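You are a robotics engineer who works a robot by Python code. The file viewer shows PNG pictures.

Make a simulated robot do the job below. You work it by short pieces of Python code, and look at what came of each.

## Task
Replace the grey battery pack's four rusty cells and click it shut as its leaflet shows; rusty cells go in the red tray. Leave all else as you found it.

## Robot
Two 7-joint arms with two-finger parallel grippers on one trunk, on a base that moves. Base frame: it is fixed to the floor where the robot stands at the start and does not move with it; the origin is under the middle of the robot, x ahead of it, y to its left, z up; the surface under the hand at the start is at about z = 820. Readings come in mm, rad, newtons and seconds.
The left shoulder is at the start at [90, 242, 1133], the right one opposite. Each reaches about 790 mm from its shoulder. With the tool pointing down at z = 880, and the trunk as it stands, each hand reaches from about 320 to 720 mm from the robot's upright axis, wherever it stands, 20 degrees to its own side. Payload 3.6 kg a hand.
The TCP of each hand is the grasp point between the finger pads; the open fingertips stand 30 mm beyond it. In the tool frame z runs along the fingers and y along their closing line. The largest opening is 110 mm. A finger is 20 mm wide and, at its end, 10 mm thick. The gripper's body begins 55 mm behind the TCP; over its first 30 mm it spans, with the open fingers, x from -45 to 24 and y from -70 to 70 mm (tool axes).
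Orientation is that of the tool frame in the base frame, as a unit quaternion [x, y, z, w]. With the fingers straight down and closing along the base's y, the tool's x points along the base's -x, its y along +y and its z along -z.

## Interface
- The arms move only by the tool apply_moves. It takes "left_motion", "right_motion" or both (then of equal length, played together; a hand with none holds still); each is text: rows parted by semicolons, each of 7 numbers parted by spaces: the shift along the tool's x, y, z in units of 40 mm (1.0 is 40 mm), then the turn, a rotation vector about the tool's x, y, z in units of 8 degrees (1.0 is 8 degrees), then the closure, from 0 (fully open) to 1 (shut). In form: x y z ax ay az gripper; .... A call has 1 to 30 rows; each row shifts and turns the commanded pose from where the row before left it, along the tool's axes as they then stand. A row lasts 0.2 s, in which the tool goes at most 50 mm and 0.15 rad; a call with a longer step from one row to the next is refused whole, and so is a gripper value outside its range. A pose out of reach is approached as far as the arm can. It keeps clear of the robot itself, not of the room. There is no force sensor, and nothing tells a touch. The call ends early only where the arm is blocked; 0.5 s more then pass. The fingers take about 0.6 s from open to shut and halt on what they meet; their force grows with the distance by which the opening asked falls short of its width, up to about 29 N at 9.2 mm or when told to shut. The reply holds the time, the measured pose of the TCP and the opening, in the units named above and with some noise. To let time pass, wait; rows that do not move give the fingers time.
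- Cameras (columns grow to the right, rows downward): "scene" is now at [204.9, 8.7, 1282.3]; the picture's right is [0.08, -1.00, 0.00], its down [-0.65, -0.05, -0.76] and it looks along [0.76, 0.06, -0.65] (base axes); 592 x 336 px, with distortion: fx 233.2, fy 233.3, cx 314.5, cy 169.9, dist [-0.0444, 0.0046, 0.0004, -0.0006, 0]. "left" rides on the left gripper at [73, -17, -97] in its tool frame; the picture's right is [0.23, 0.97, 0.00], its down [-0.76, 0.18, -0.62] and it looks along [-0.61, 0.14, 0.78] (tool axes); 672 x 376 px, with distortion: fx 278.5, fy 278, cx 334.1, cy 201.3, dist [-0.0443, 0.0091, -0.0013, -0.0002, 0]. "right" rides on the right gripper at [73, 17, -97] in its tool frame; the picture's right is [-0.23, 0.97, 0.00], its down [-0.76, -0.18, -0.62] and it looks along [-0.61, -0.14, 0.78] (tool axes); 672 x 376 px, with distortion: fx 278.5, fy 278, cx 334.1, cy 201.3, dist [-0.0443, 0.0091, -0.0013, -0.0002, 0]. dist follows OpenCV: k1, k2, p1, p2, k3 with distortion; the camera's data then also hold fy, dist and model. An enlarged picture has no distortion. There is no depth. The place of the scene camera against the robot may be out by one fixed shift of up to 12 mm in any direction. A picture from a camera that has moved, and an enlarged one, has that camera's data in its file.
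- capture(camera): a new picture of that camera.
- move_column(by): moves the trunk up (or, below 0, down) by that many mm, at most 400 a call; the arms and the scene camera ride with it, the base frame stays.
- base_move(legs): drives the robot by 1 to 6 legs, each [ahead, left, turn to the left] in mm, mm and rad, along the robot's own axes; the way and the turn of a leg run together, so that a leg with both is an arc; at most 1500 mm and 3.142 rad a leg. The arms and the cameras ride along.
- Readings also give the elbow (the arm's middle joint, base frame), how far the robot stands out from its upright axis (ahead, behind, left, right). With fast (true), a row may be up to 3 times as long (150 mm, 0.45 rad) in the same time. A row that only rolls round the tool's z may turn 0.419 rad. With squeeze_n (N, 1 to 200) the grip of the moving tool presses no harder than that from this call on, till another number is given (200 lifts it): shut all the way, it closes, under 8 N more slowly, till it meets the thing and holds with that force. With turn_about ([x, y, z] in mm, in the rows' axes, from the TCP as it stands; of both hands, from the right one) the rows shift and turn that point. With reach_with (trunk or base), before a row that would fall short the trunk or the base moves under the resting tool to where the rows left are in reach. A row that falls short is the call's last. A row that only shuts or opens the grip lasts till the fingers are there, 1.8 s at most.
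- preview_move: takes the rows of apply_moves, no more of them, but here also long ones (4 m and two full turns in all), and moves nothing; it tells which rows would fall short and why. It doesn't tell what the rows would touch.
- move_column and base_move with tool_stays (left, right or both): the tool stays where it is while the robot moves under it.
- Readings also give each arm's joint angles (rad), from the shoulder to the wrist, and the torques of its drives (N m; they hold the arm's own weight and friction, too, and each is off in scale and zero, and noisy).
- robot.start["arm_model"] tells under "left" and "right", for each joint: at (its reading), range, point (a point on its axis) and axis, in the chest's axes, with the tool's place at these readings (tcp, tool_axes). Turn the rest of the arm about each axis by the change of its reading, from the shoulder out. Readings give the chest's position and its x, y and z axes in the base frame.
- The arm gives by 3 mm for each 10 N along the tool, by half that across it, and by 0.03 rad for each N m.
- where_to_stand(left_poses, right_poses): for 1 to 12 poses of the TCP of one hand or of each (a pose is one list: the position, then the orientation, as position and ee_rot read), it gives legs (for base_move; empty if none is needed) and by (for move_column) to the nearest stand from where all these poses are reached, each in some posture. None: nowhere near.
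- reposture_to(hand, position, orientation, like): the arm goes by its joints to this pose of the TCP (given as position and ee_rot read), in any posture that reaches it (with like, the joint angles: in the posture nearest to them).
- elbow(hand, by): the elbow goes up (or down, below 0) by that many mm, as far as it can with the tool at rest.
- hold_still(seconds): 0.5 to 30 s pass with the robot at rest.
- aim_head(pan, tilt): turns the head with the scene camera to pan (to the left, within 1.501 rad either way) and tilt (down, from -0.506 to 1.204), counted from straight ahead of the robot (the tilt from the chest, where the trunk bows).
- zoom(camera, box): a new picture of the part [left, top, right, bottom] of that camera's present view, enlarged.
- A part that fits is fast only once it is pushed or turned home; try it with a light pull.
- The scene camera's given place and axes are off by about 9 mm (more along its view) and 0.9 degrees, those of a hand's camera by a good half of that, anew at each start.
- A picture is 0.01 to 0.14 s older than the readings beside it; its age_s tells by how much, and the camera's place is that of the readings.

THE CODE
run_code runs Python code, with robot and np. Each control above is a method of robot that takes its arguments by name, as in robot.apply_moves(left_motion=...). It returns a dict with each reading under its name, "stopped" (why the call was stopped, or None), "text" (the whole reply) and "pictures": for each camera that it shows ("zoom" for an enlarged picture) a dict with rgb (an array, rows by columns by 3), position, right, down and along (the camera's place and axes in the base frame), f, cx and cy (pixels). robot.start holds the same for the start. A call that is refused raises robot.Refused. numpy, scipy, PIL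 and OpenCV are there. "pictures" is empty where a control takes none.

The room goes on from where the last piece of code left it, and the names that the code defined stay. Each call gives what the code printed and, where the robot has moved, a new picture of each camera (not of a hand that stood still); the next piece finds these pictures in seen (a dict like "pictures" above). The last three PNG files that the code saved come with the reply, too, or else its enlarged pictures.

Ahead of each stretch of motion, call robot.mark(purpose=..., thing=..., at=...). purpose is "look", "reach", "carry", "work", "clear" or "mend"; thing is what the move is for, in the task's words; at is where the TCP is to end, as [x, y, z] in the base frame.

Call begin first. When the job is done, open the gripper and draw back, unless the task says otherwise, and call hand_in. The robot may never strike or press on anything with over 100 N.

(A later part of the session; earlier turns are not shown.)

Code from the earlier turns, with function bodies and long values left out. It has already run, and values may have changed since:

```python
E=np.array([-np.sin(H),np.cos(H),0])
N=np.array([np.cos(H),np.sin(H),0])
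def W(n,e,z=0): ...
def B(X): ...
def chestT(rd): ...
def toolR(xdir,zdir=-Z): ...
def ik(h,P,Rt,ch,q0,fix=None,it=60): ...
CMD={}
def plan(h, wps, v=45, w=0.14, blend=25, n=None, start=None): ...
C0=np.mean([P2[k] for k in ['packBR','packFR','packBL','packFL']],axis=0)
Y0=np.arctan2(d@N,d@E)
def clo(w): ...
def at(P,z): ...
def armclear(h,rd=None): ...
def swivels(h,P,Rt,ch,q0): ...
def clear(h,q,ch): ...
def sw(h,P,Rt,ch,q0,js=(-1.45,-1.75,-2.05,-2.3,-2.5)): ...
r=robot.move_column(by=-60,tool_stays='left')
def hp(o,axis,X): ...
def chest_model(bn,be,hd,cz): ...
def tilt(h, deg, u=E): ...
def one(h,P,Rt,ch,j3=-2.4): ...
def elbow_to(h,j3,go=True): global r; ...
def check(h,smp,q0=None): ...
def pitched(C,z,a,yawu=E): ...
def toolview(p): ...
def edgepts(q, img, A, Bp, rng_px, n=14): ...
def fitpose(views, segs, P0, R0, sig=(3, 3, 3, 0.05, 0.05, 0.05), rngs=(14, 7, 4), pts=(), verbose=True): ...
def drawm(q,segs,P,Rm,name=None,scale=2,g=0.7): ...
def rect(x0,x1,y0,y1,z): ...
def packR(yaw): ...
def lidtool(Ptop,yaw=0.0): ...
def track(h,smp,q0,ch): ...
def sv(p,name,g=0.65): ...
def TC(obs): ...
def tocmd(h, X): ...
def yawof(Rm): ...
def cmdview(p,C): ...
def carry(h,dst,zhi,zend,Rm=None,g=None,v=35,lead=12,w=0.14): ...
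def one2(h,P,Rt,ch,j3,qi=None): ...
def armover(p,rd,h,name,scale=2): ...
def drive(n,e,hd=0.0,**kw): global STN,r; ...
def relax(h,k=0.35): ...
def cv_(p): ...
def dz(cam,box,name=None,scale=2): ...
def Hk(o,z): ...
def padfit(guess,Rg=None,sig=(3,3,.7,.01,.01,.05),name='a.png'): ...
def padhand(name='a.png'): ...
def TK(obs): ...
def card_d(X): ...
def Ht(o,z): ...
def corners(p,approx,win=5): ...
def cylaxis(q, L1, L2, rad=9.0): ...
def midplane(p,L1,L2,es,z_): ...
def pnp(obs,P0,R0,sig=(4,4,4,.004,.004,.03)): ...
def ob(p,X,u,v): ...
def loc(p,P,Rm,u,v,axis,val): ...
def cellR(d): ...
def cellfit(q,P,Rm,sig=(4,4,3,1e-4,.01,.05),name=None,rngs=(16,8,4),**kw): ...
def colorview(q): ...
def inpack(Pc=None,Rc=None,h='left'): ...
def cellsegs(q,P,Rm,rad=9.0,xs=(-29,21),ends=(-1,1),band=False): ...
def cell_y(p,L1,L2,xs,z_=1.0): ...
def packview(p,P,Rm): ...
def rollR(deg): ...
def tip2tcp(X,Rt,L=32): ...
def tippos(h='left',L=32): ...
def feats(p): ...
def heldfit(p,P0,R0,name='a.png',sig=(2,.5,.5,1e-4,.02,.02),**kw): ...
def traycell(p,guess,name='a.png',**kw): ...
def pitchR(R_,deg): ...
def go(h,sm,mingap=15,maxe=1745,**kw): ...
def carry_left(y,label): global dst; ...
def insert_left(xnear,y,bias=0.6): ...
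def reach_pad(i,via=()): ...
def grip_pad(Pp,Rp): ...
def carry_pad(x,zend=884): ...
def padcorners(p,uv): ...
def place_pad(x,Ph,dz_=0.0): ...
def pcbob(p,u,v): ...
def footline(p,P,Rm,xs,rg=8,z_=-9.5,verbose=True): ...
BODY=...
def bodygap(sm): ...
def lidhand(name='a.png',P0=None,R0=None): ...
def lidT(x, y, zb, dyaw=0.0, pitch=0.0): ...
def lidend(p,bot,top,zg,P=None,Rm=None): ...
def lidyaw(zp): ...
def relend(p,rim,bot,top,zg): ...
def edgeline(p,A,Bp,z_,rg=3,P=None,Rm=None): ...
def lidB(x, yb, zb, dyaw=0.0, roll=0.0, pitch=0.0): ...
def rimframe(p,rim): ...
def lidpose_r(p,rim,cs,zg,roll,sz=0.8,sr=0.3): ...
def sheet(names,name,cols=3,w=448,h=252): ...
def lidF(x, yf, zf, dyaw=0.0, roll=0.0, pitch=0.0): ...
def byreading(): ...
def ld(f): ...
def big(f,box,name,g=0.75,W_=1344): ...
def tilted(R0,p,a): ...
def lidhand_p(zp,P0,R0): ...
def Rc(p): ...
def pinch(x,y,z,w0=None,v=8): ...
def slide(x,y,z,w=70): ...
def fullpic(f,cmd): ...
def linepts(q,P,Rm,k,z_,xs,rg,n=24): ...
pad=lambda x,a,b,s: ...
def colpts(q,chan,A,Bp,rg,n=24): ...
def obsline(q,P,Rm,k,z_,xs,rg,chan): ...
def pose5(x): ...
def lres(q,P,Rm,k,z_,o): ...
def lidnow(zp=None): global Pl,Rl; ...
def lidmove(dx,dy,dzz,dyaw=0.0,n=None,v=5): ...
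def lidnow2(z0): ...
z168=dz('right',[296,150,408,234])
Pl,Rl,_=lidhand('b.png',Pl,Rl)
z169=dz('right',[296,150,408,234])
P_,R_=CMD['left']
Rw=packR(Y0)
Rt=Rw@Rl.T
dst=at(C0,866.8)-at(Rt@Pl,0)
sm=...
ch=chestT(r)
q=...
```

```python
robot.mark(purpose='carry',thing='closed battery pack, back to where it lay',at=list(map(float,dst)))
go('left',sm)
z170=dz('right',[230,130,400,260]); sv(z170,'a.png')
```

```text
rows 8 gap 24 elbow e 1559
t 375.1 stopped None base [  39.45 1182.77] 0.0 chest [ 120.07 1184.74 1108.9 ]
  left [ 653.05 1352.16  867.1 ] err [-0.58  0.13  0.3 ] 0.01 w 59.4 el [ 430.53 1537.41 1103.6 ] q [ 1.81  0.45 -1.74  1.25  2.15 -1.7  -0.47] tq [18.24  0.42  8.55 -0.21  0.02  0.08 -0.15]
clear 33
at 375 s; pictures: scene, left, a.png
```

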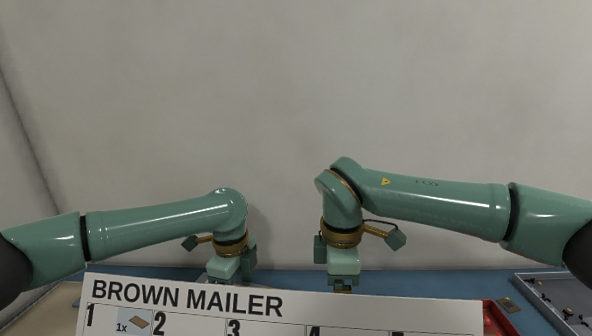

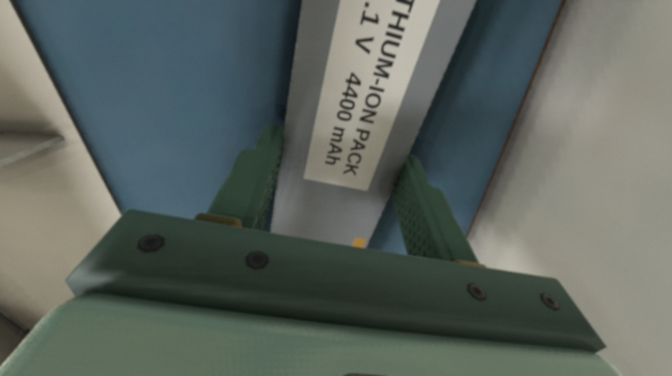

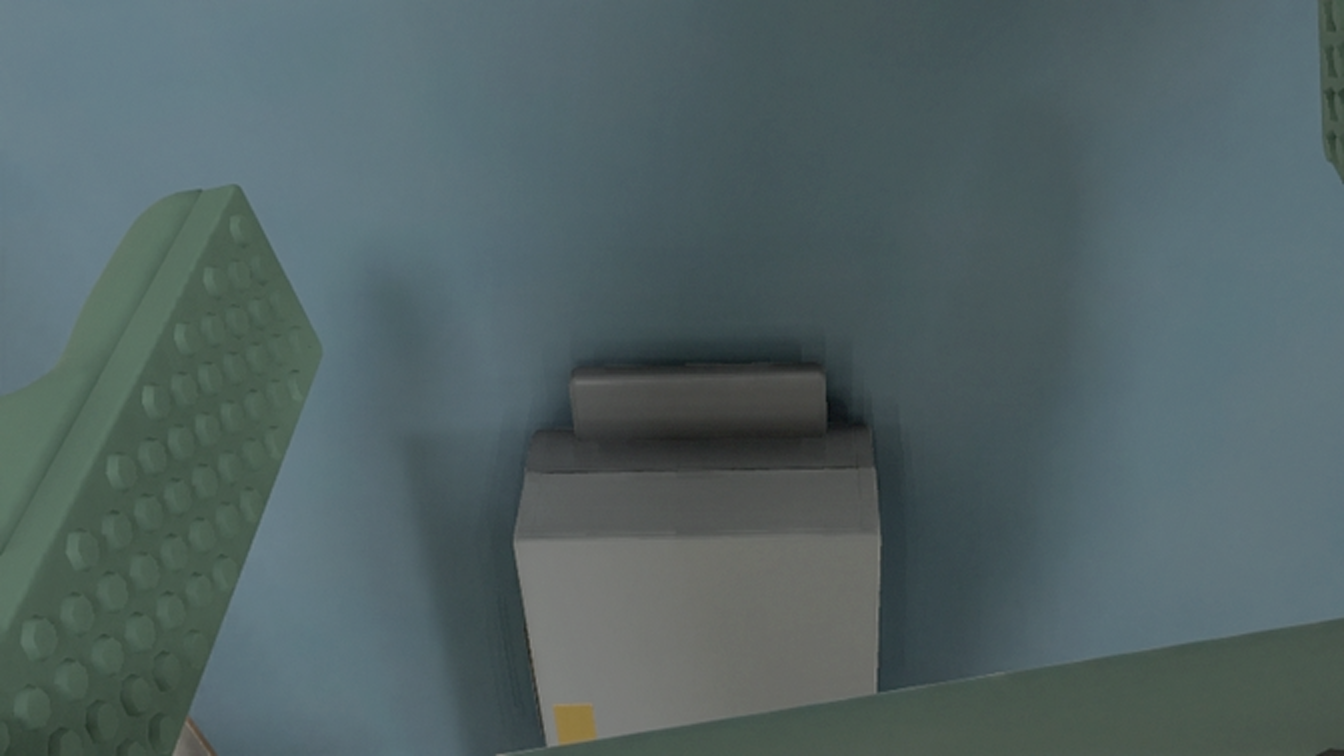

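```python
P_,R_=CMD['left']; endp=W(650,1490,985); Re=toolR(np.cos(.12)*E+np.sin(.12)*N)
robot.mark(purpose='clear',thing='closed battery pack',at=list(map(float,endp)))
sm=[(P_,R_,clo(76))]+plan('left',[(at(P_,905),R_,clo(82)),(endp,Re,clo(95))],v=32,blend=18,start=(P_,R_))
sm=[sm[0]]+[(a,b,float(clo(np.interp(i,[0,len(sm)-2],[78,95])))) for i,(a,b,_) in enumerate(sm[1:])]
print('hand n max',max(B(P+b@Rm.T)[0] for P,Rm,_ in sm for b in BODY))
go('left',sm)
z171=dz('left',[230,90,430,250]); sv(z171,'a.png')
z172=dz('right',[200,100,440,260]); sv(z172,'b.png')
z173=dz('scene',[0,240,592,336]); sv(z173,'c.png')
```

```text
hand n max 727.6708795533655
rows 9 gap 34 elbow e 1611
t 378.1 stopped None base [  39.45 1182.77] 0.0 chest [ 119.98 1184.79 1108.6 ]
  left [ 651.74 1488.55  985.1 ] err [ 1.74 -1.45  0.1 ] 0.005 w 95.3 el [ 388.2  1612.23 1157.8 ] q [ 2.04  0.72 -1.74  1.25  2.4  -1.97 -0.51] tq [15.95 -1.5   7.38 -0.41 -0.02 -0.01 -0.05]
clear 125
at 378 s; pictures: scene, left, a.png, b.png, c.png
```

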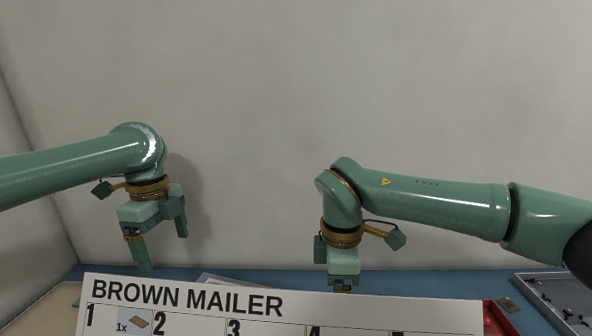

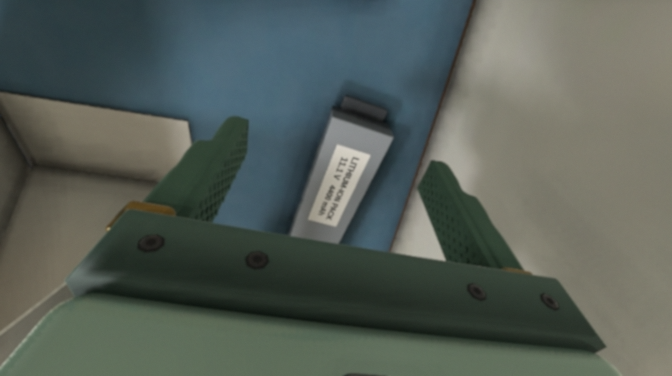

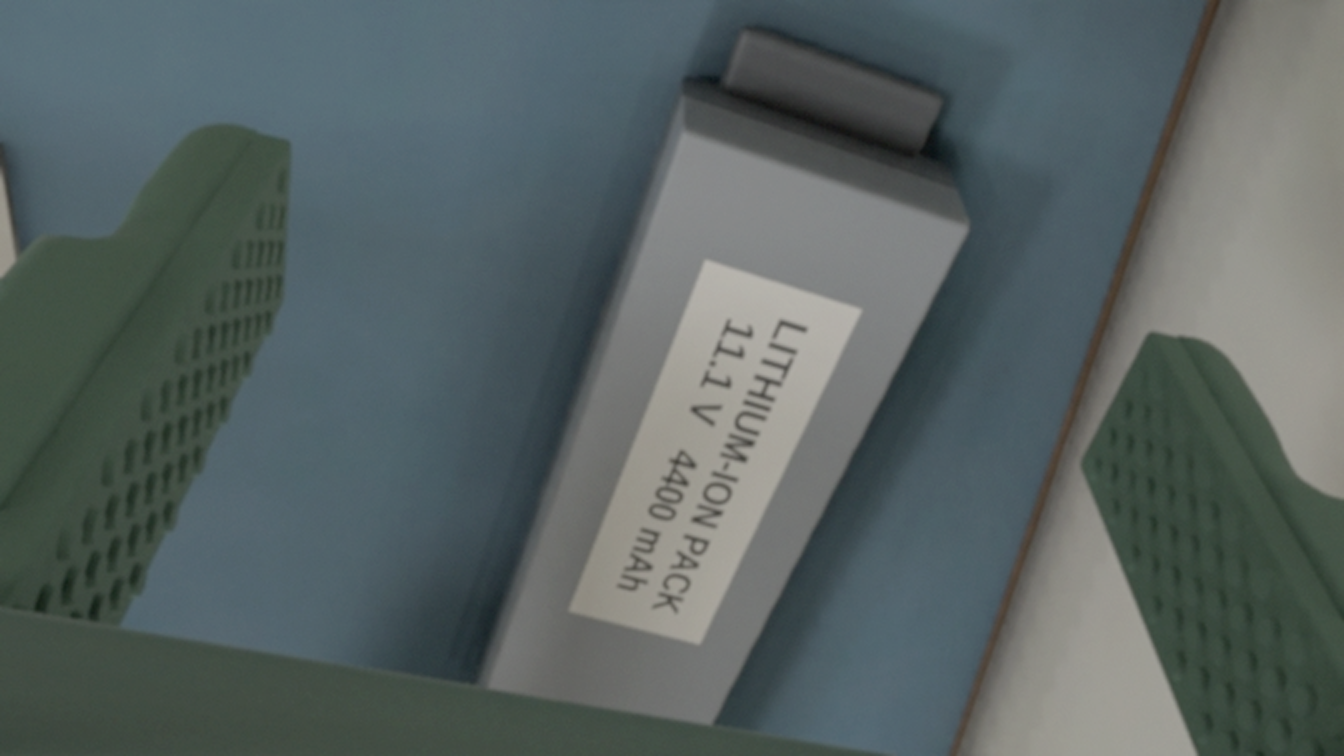

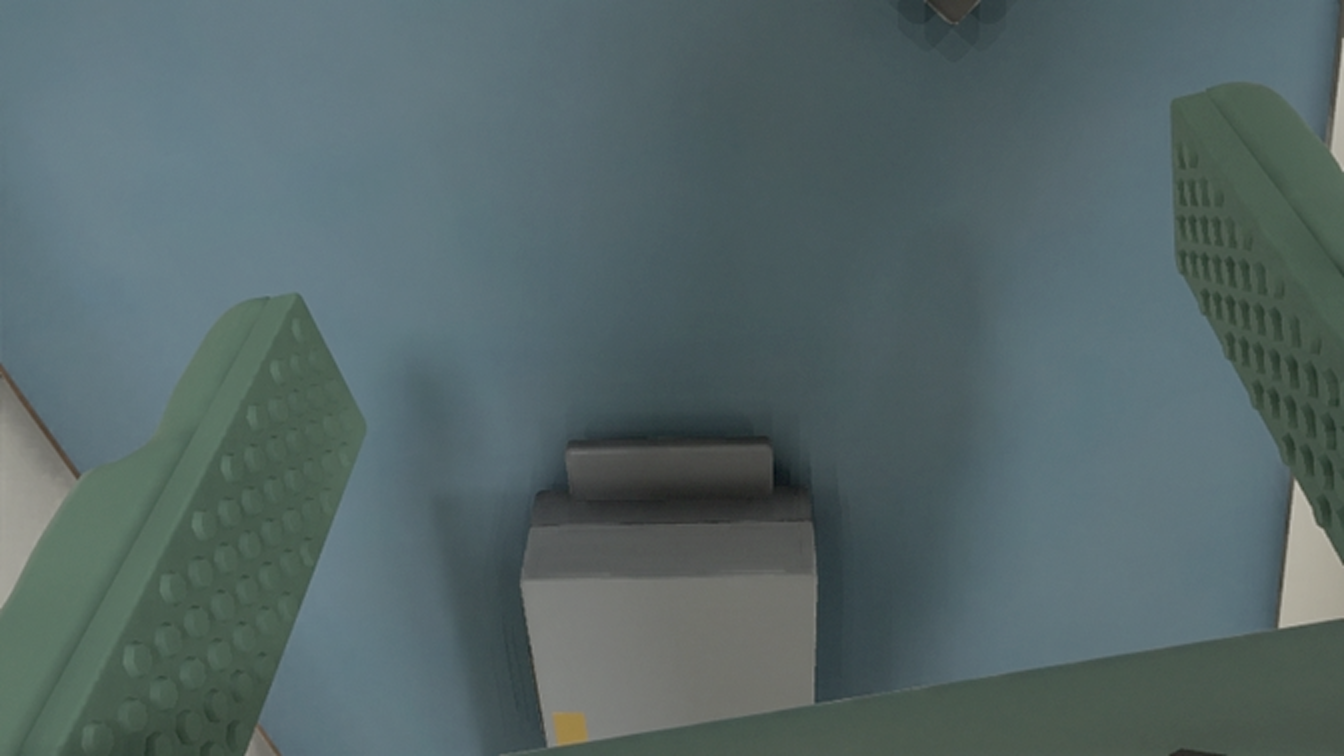

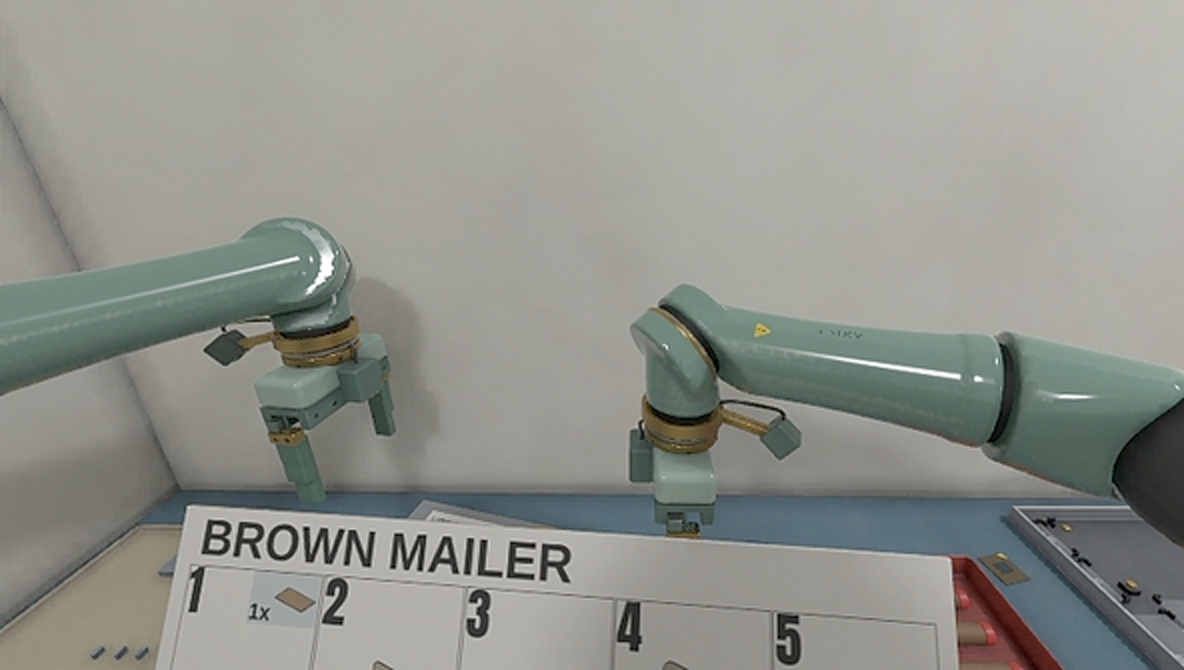

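```python
z174=dz('left',[310,90,422,153]); sv(z174,'a.png',g=.5)
z175=dz('scene',[440,270,560,336]); sv(z175,'b.png')
sheet(['z%d'%i for i in range(52,82) if 'z%d'%i in globals()],'c.png',cols=5,w=268,h=151)
cs=[loc(z171,C0*[1,1,0],packR(Y0),u,v,2,847) for u,v in [(685,130),(969,226)]]; print('left top corners vs first place',np.round(cs,1))
print(armclear('left'),armclear('right'),r['left_gripper_width'],r['right_gripper_width'])
```

```text
left top corners vs first place [[113.4  31.3 847. ]
 [113.5 -27.9 847. ]]
125 66 95.3 95.0
at 378 s; pictures: a.png, b.png, c.png
```

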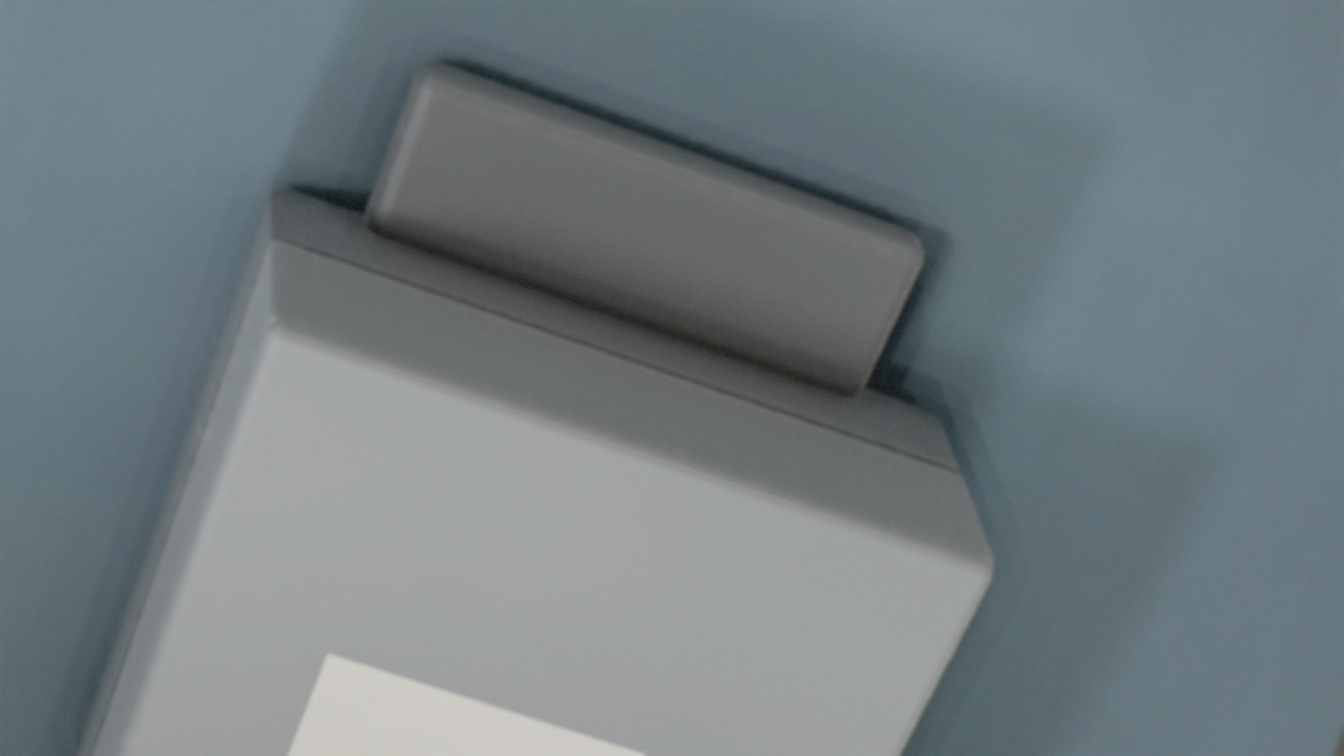

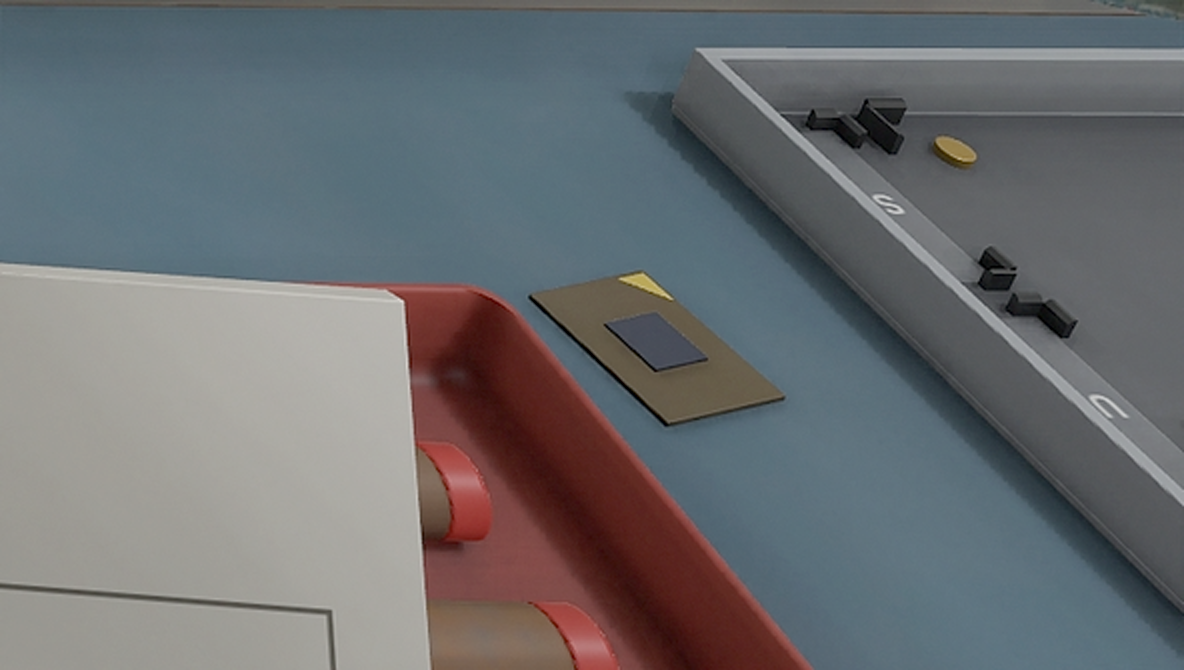

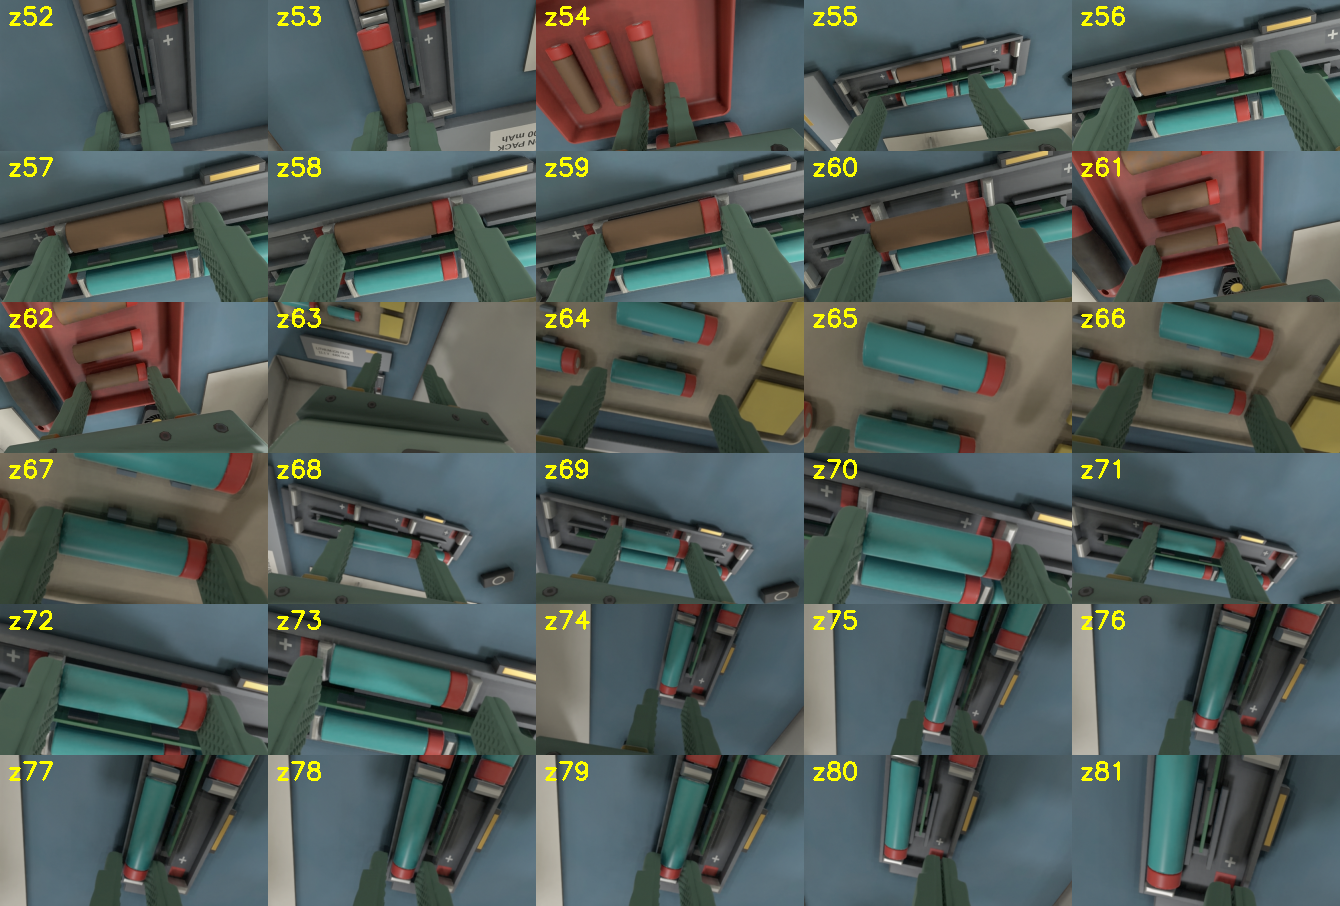

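Request:
hand_in()

```text
Handed in.
```

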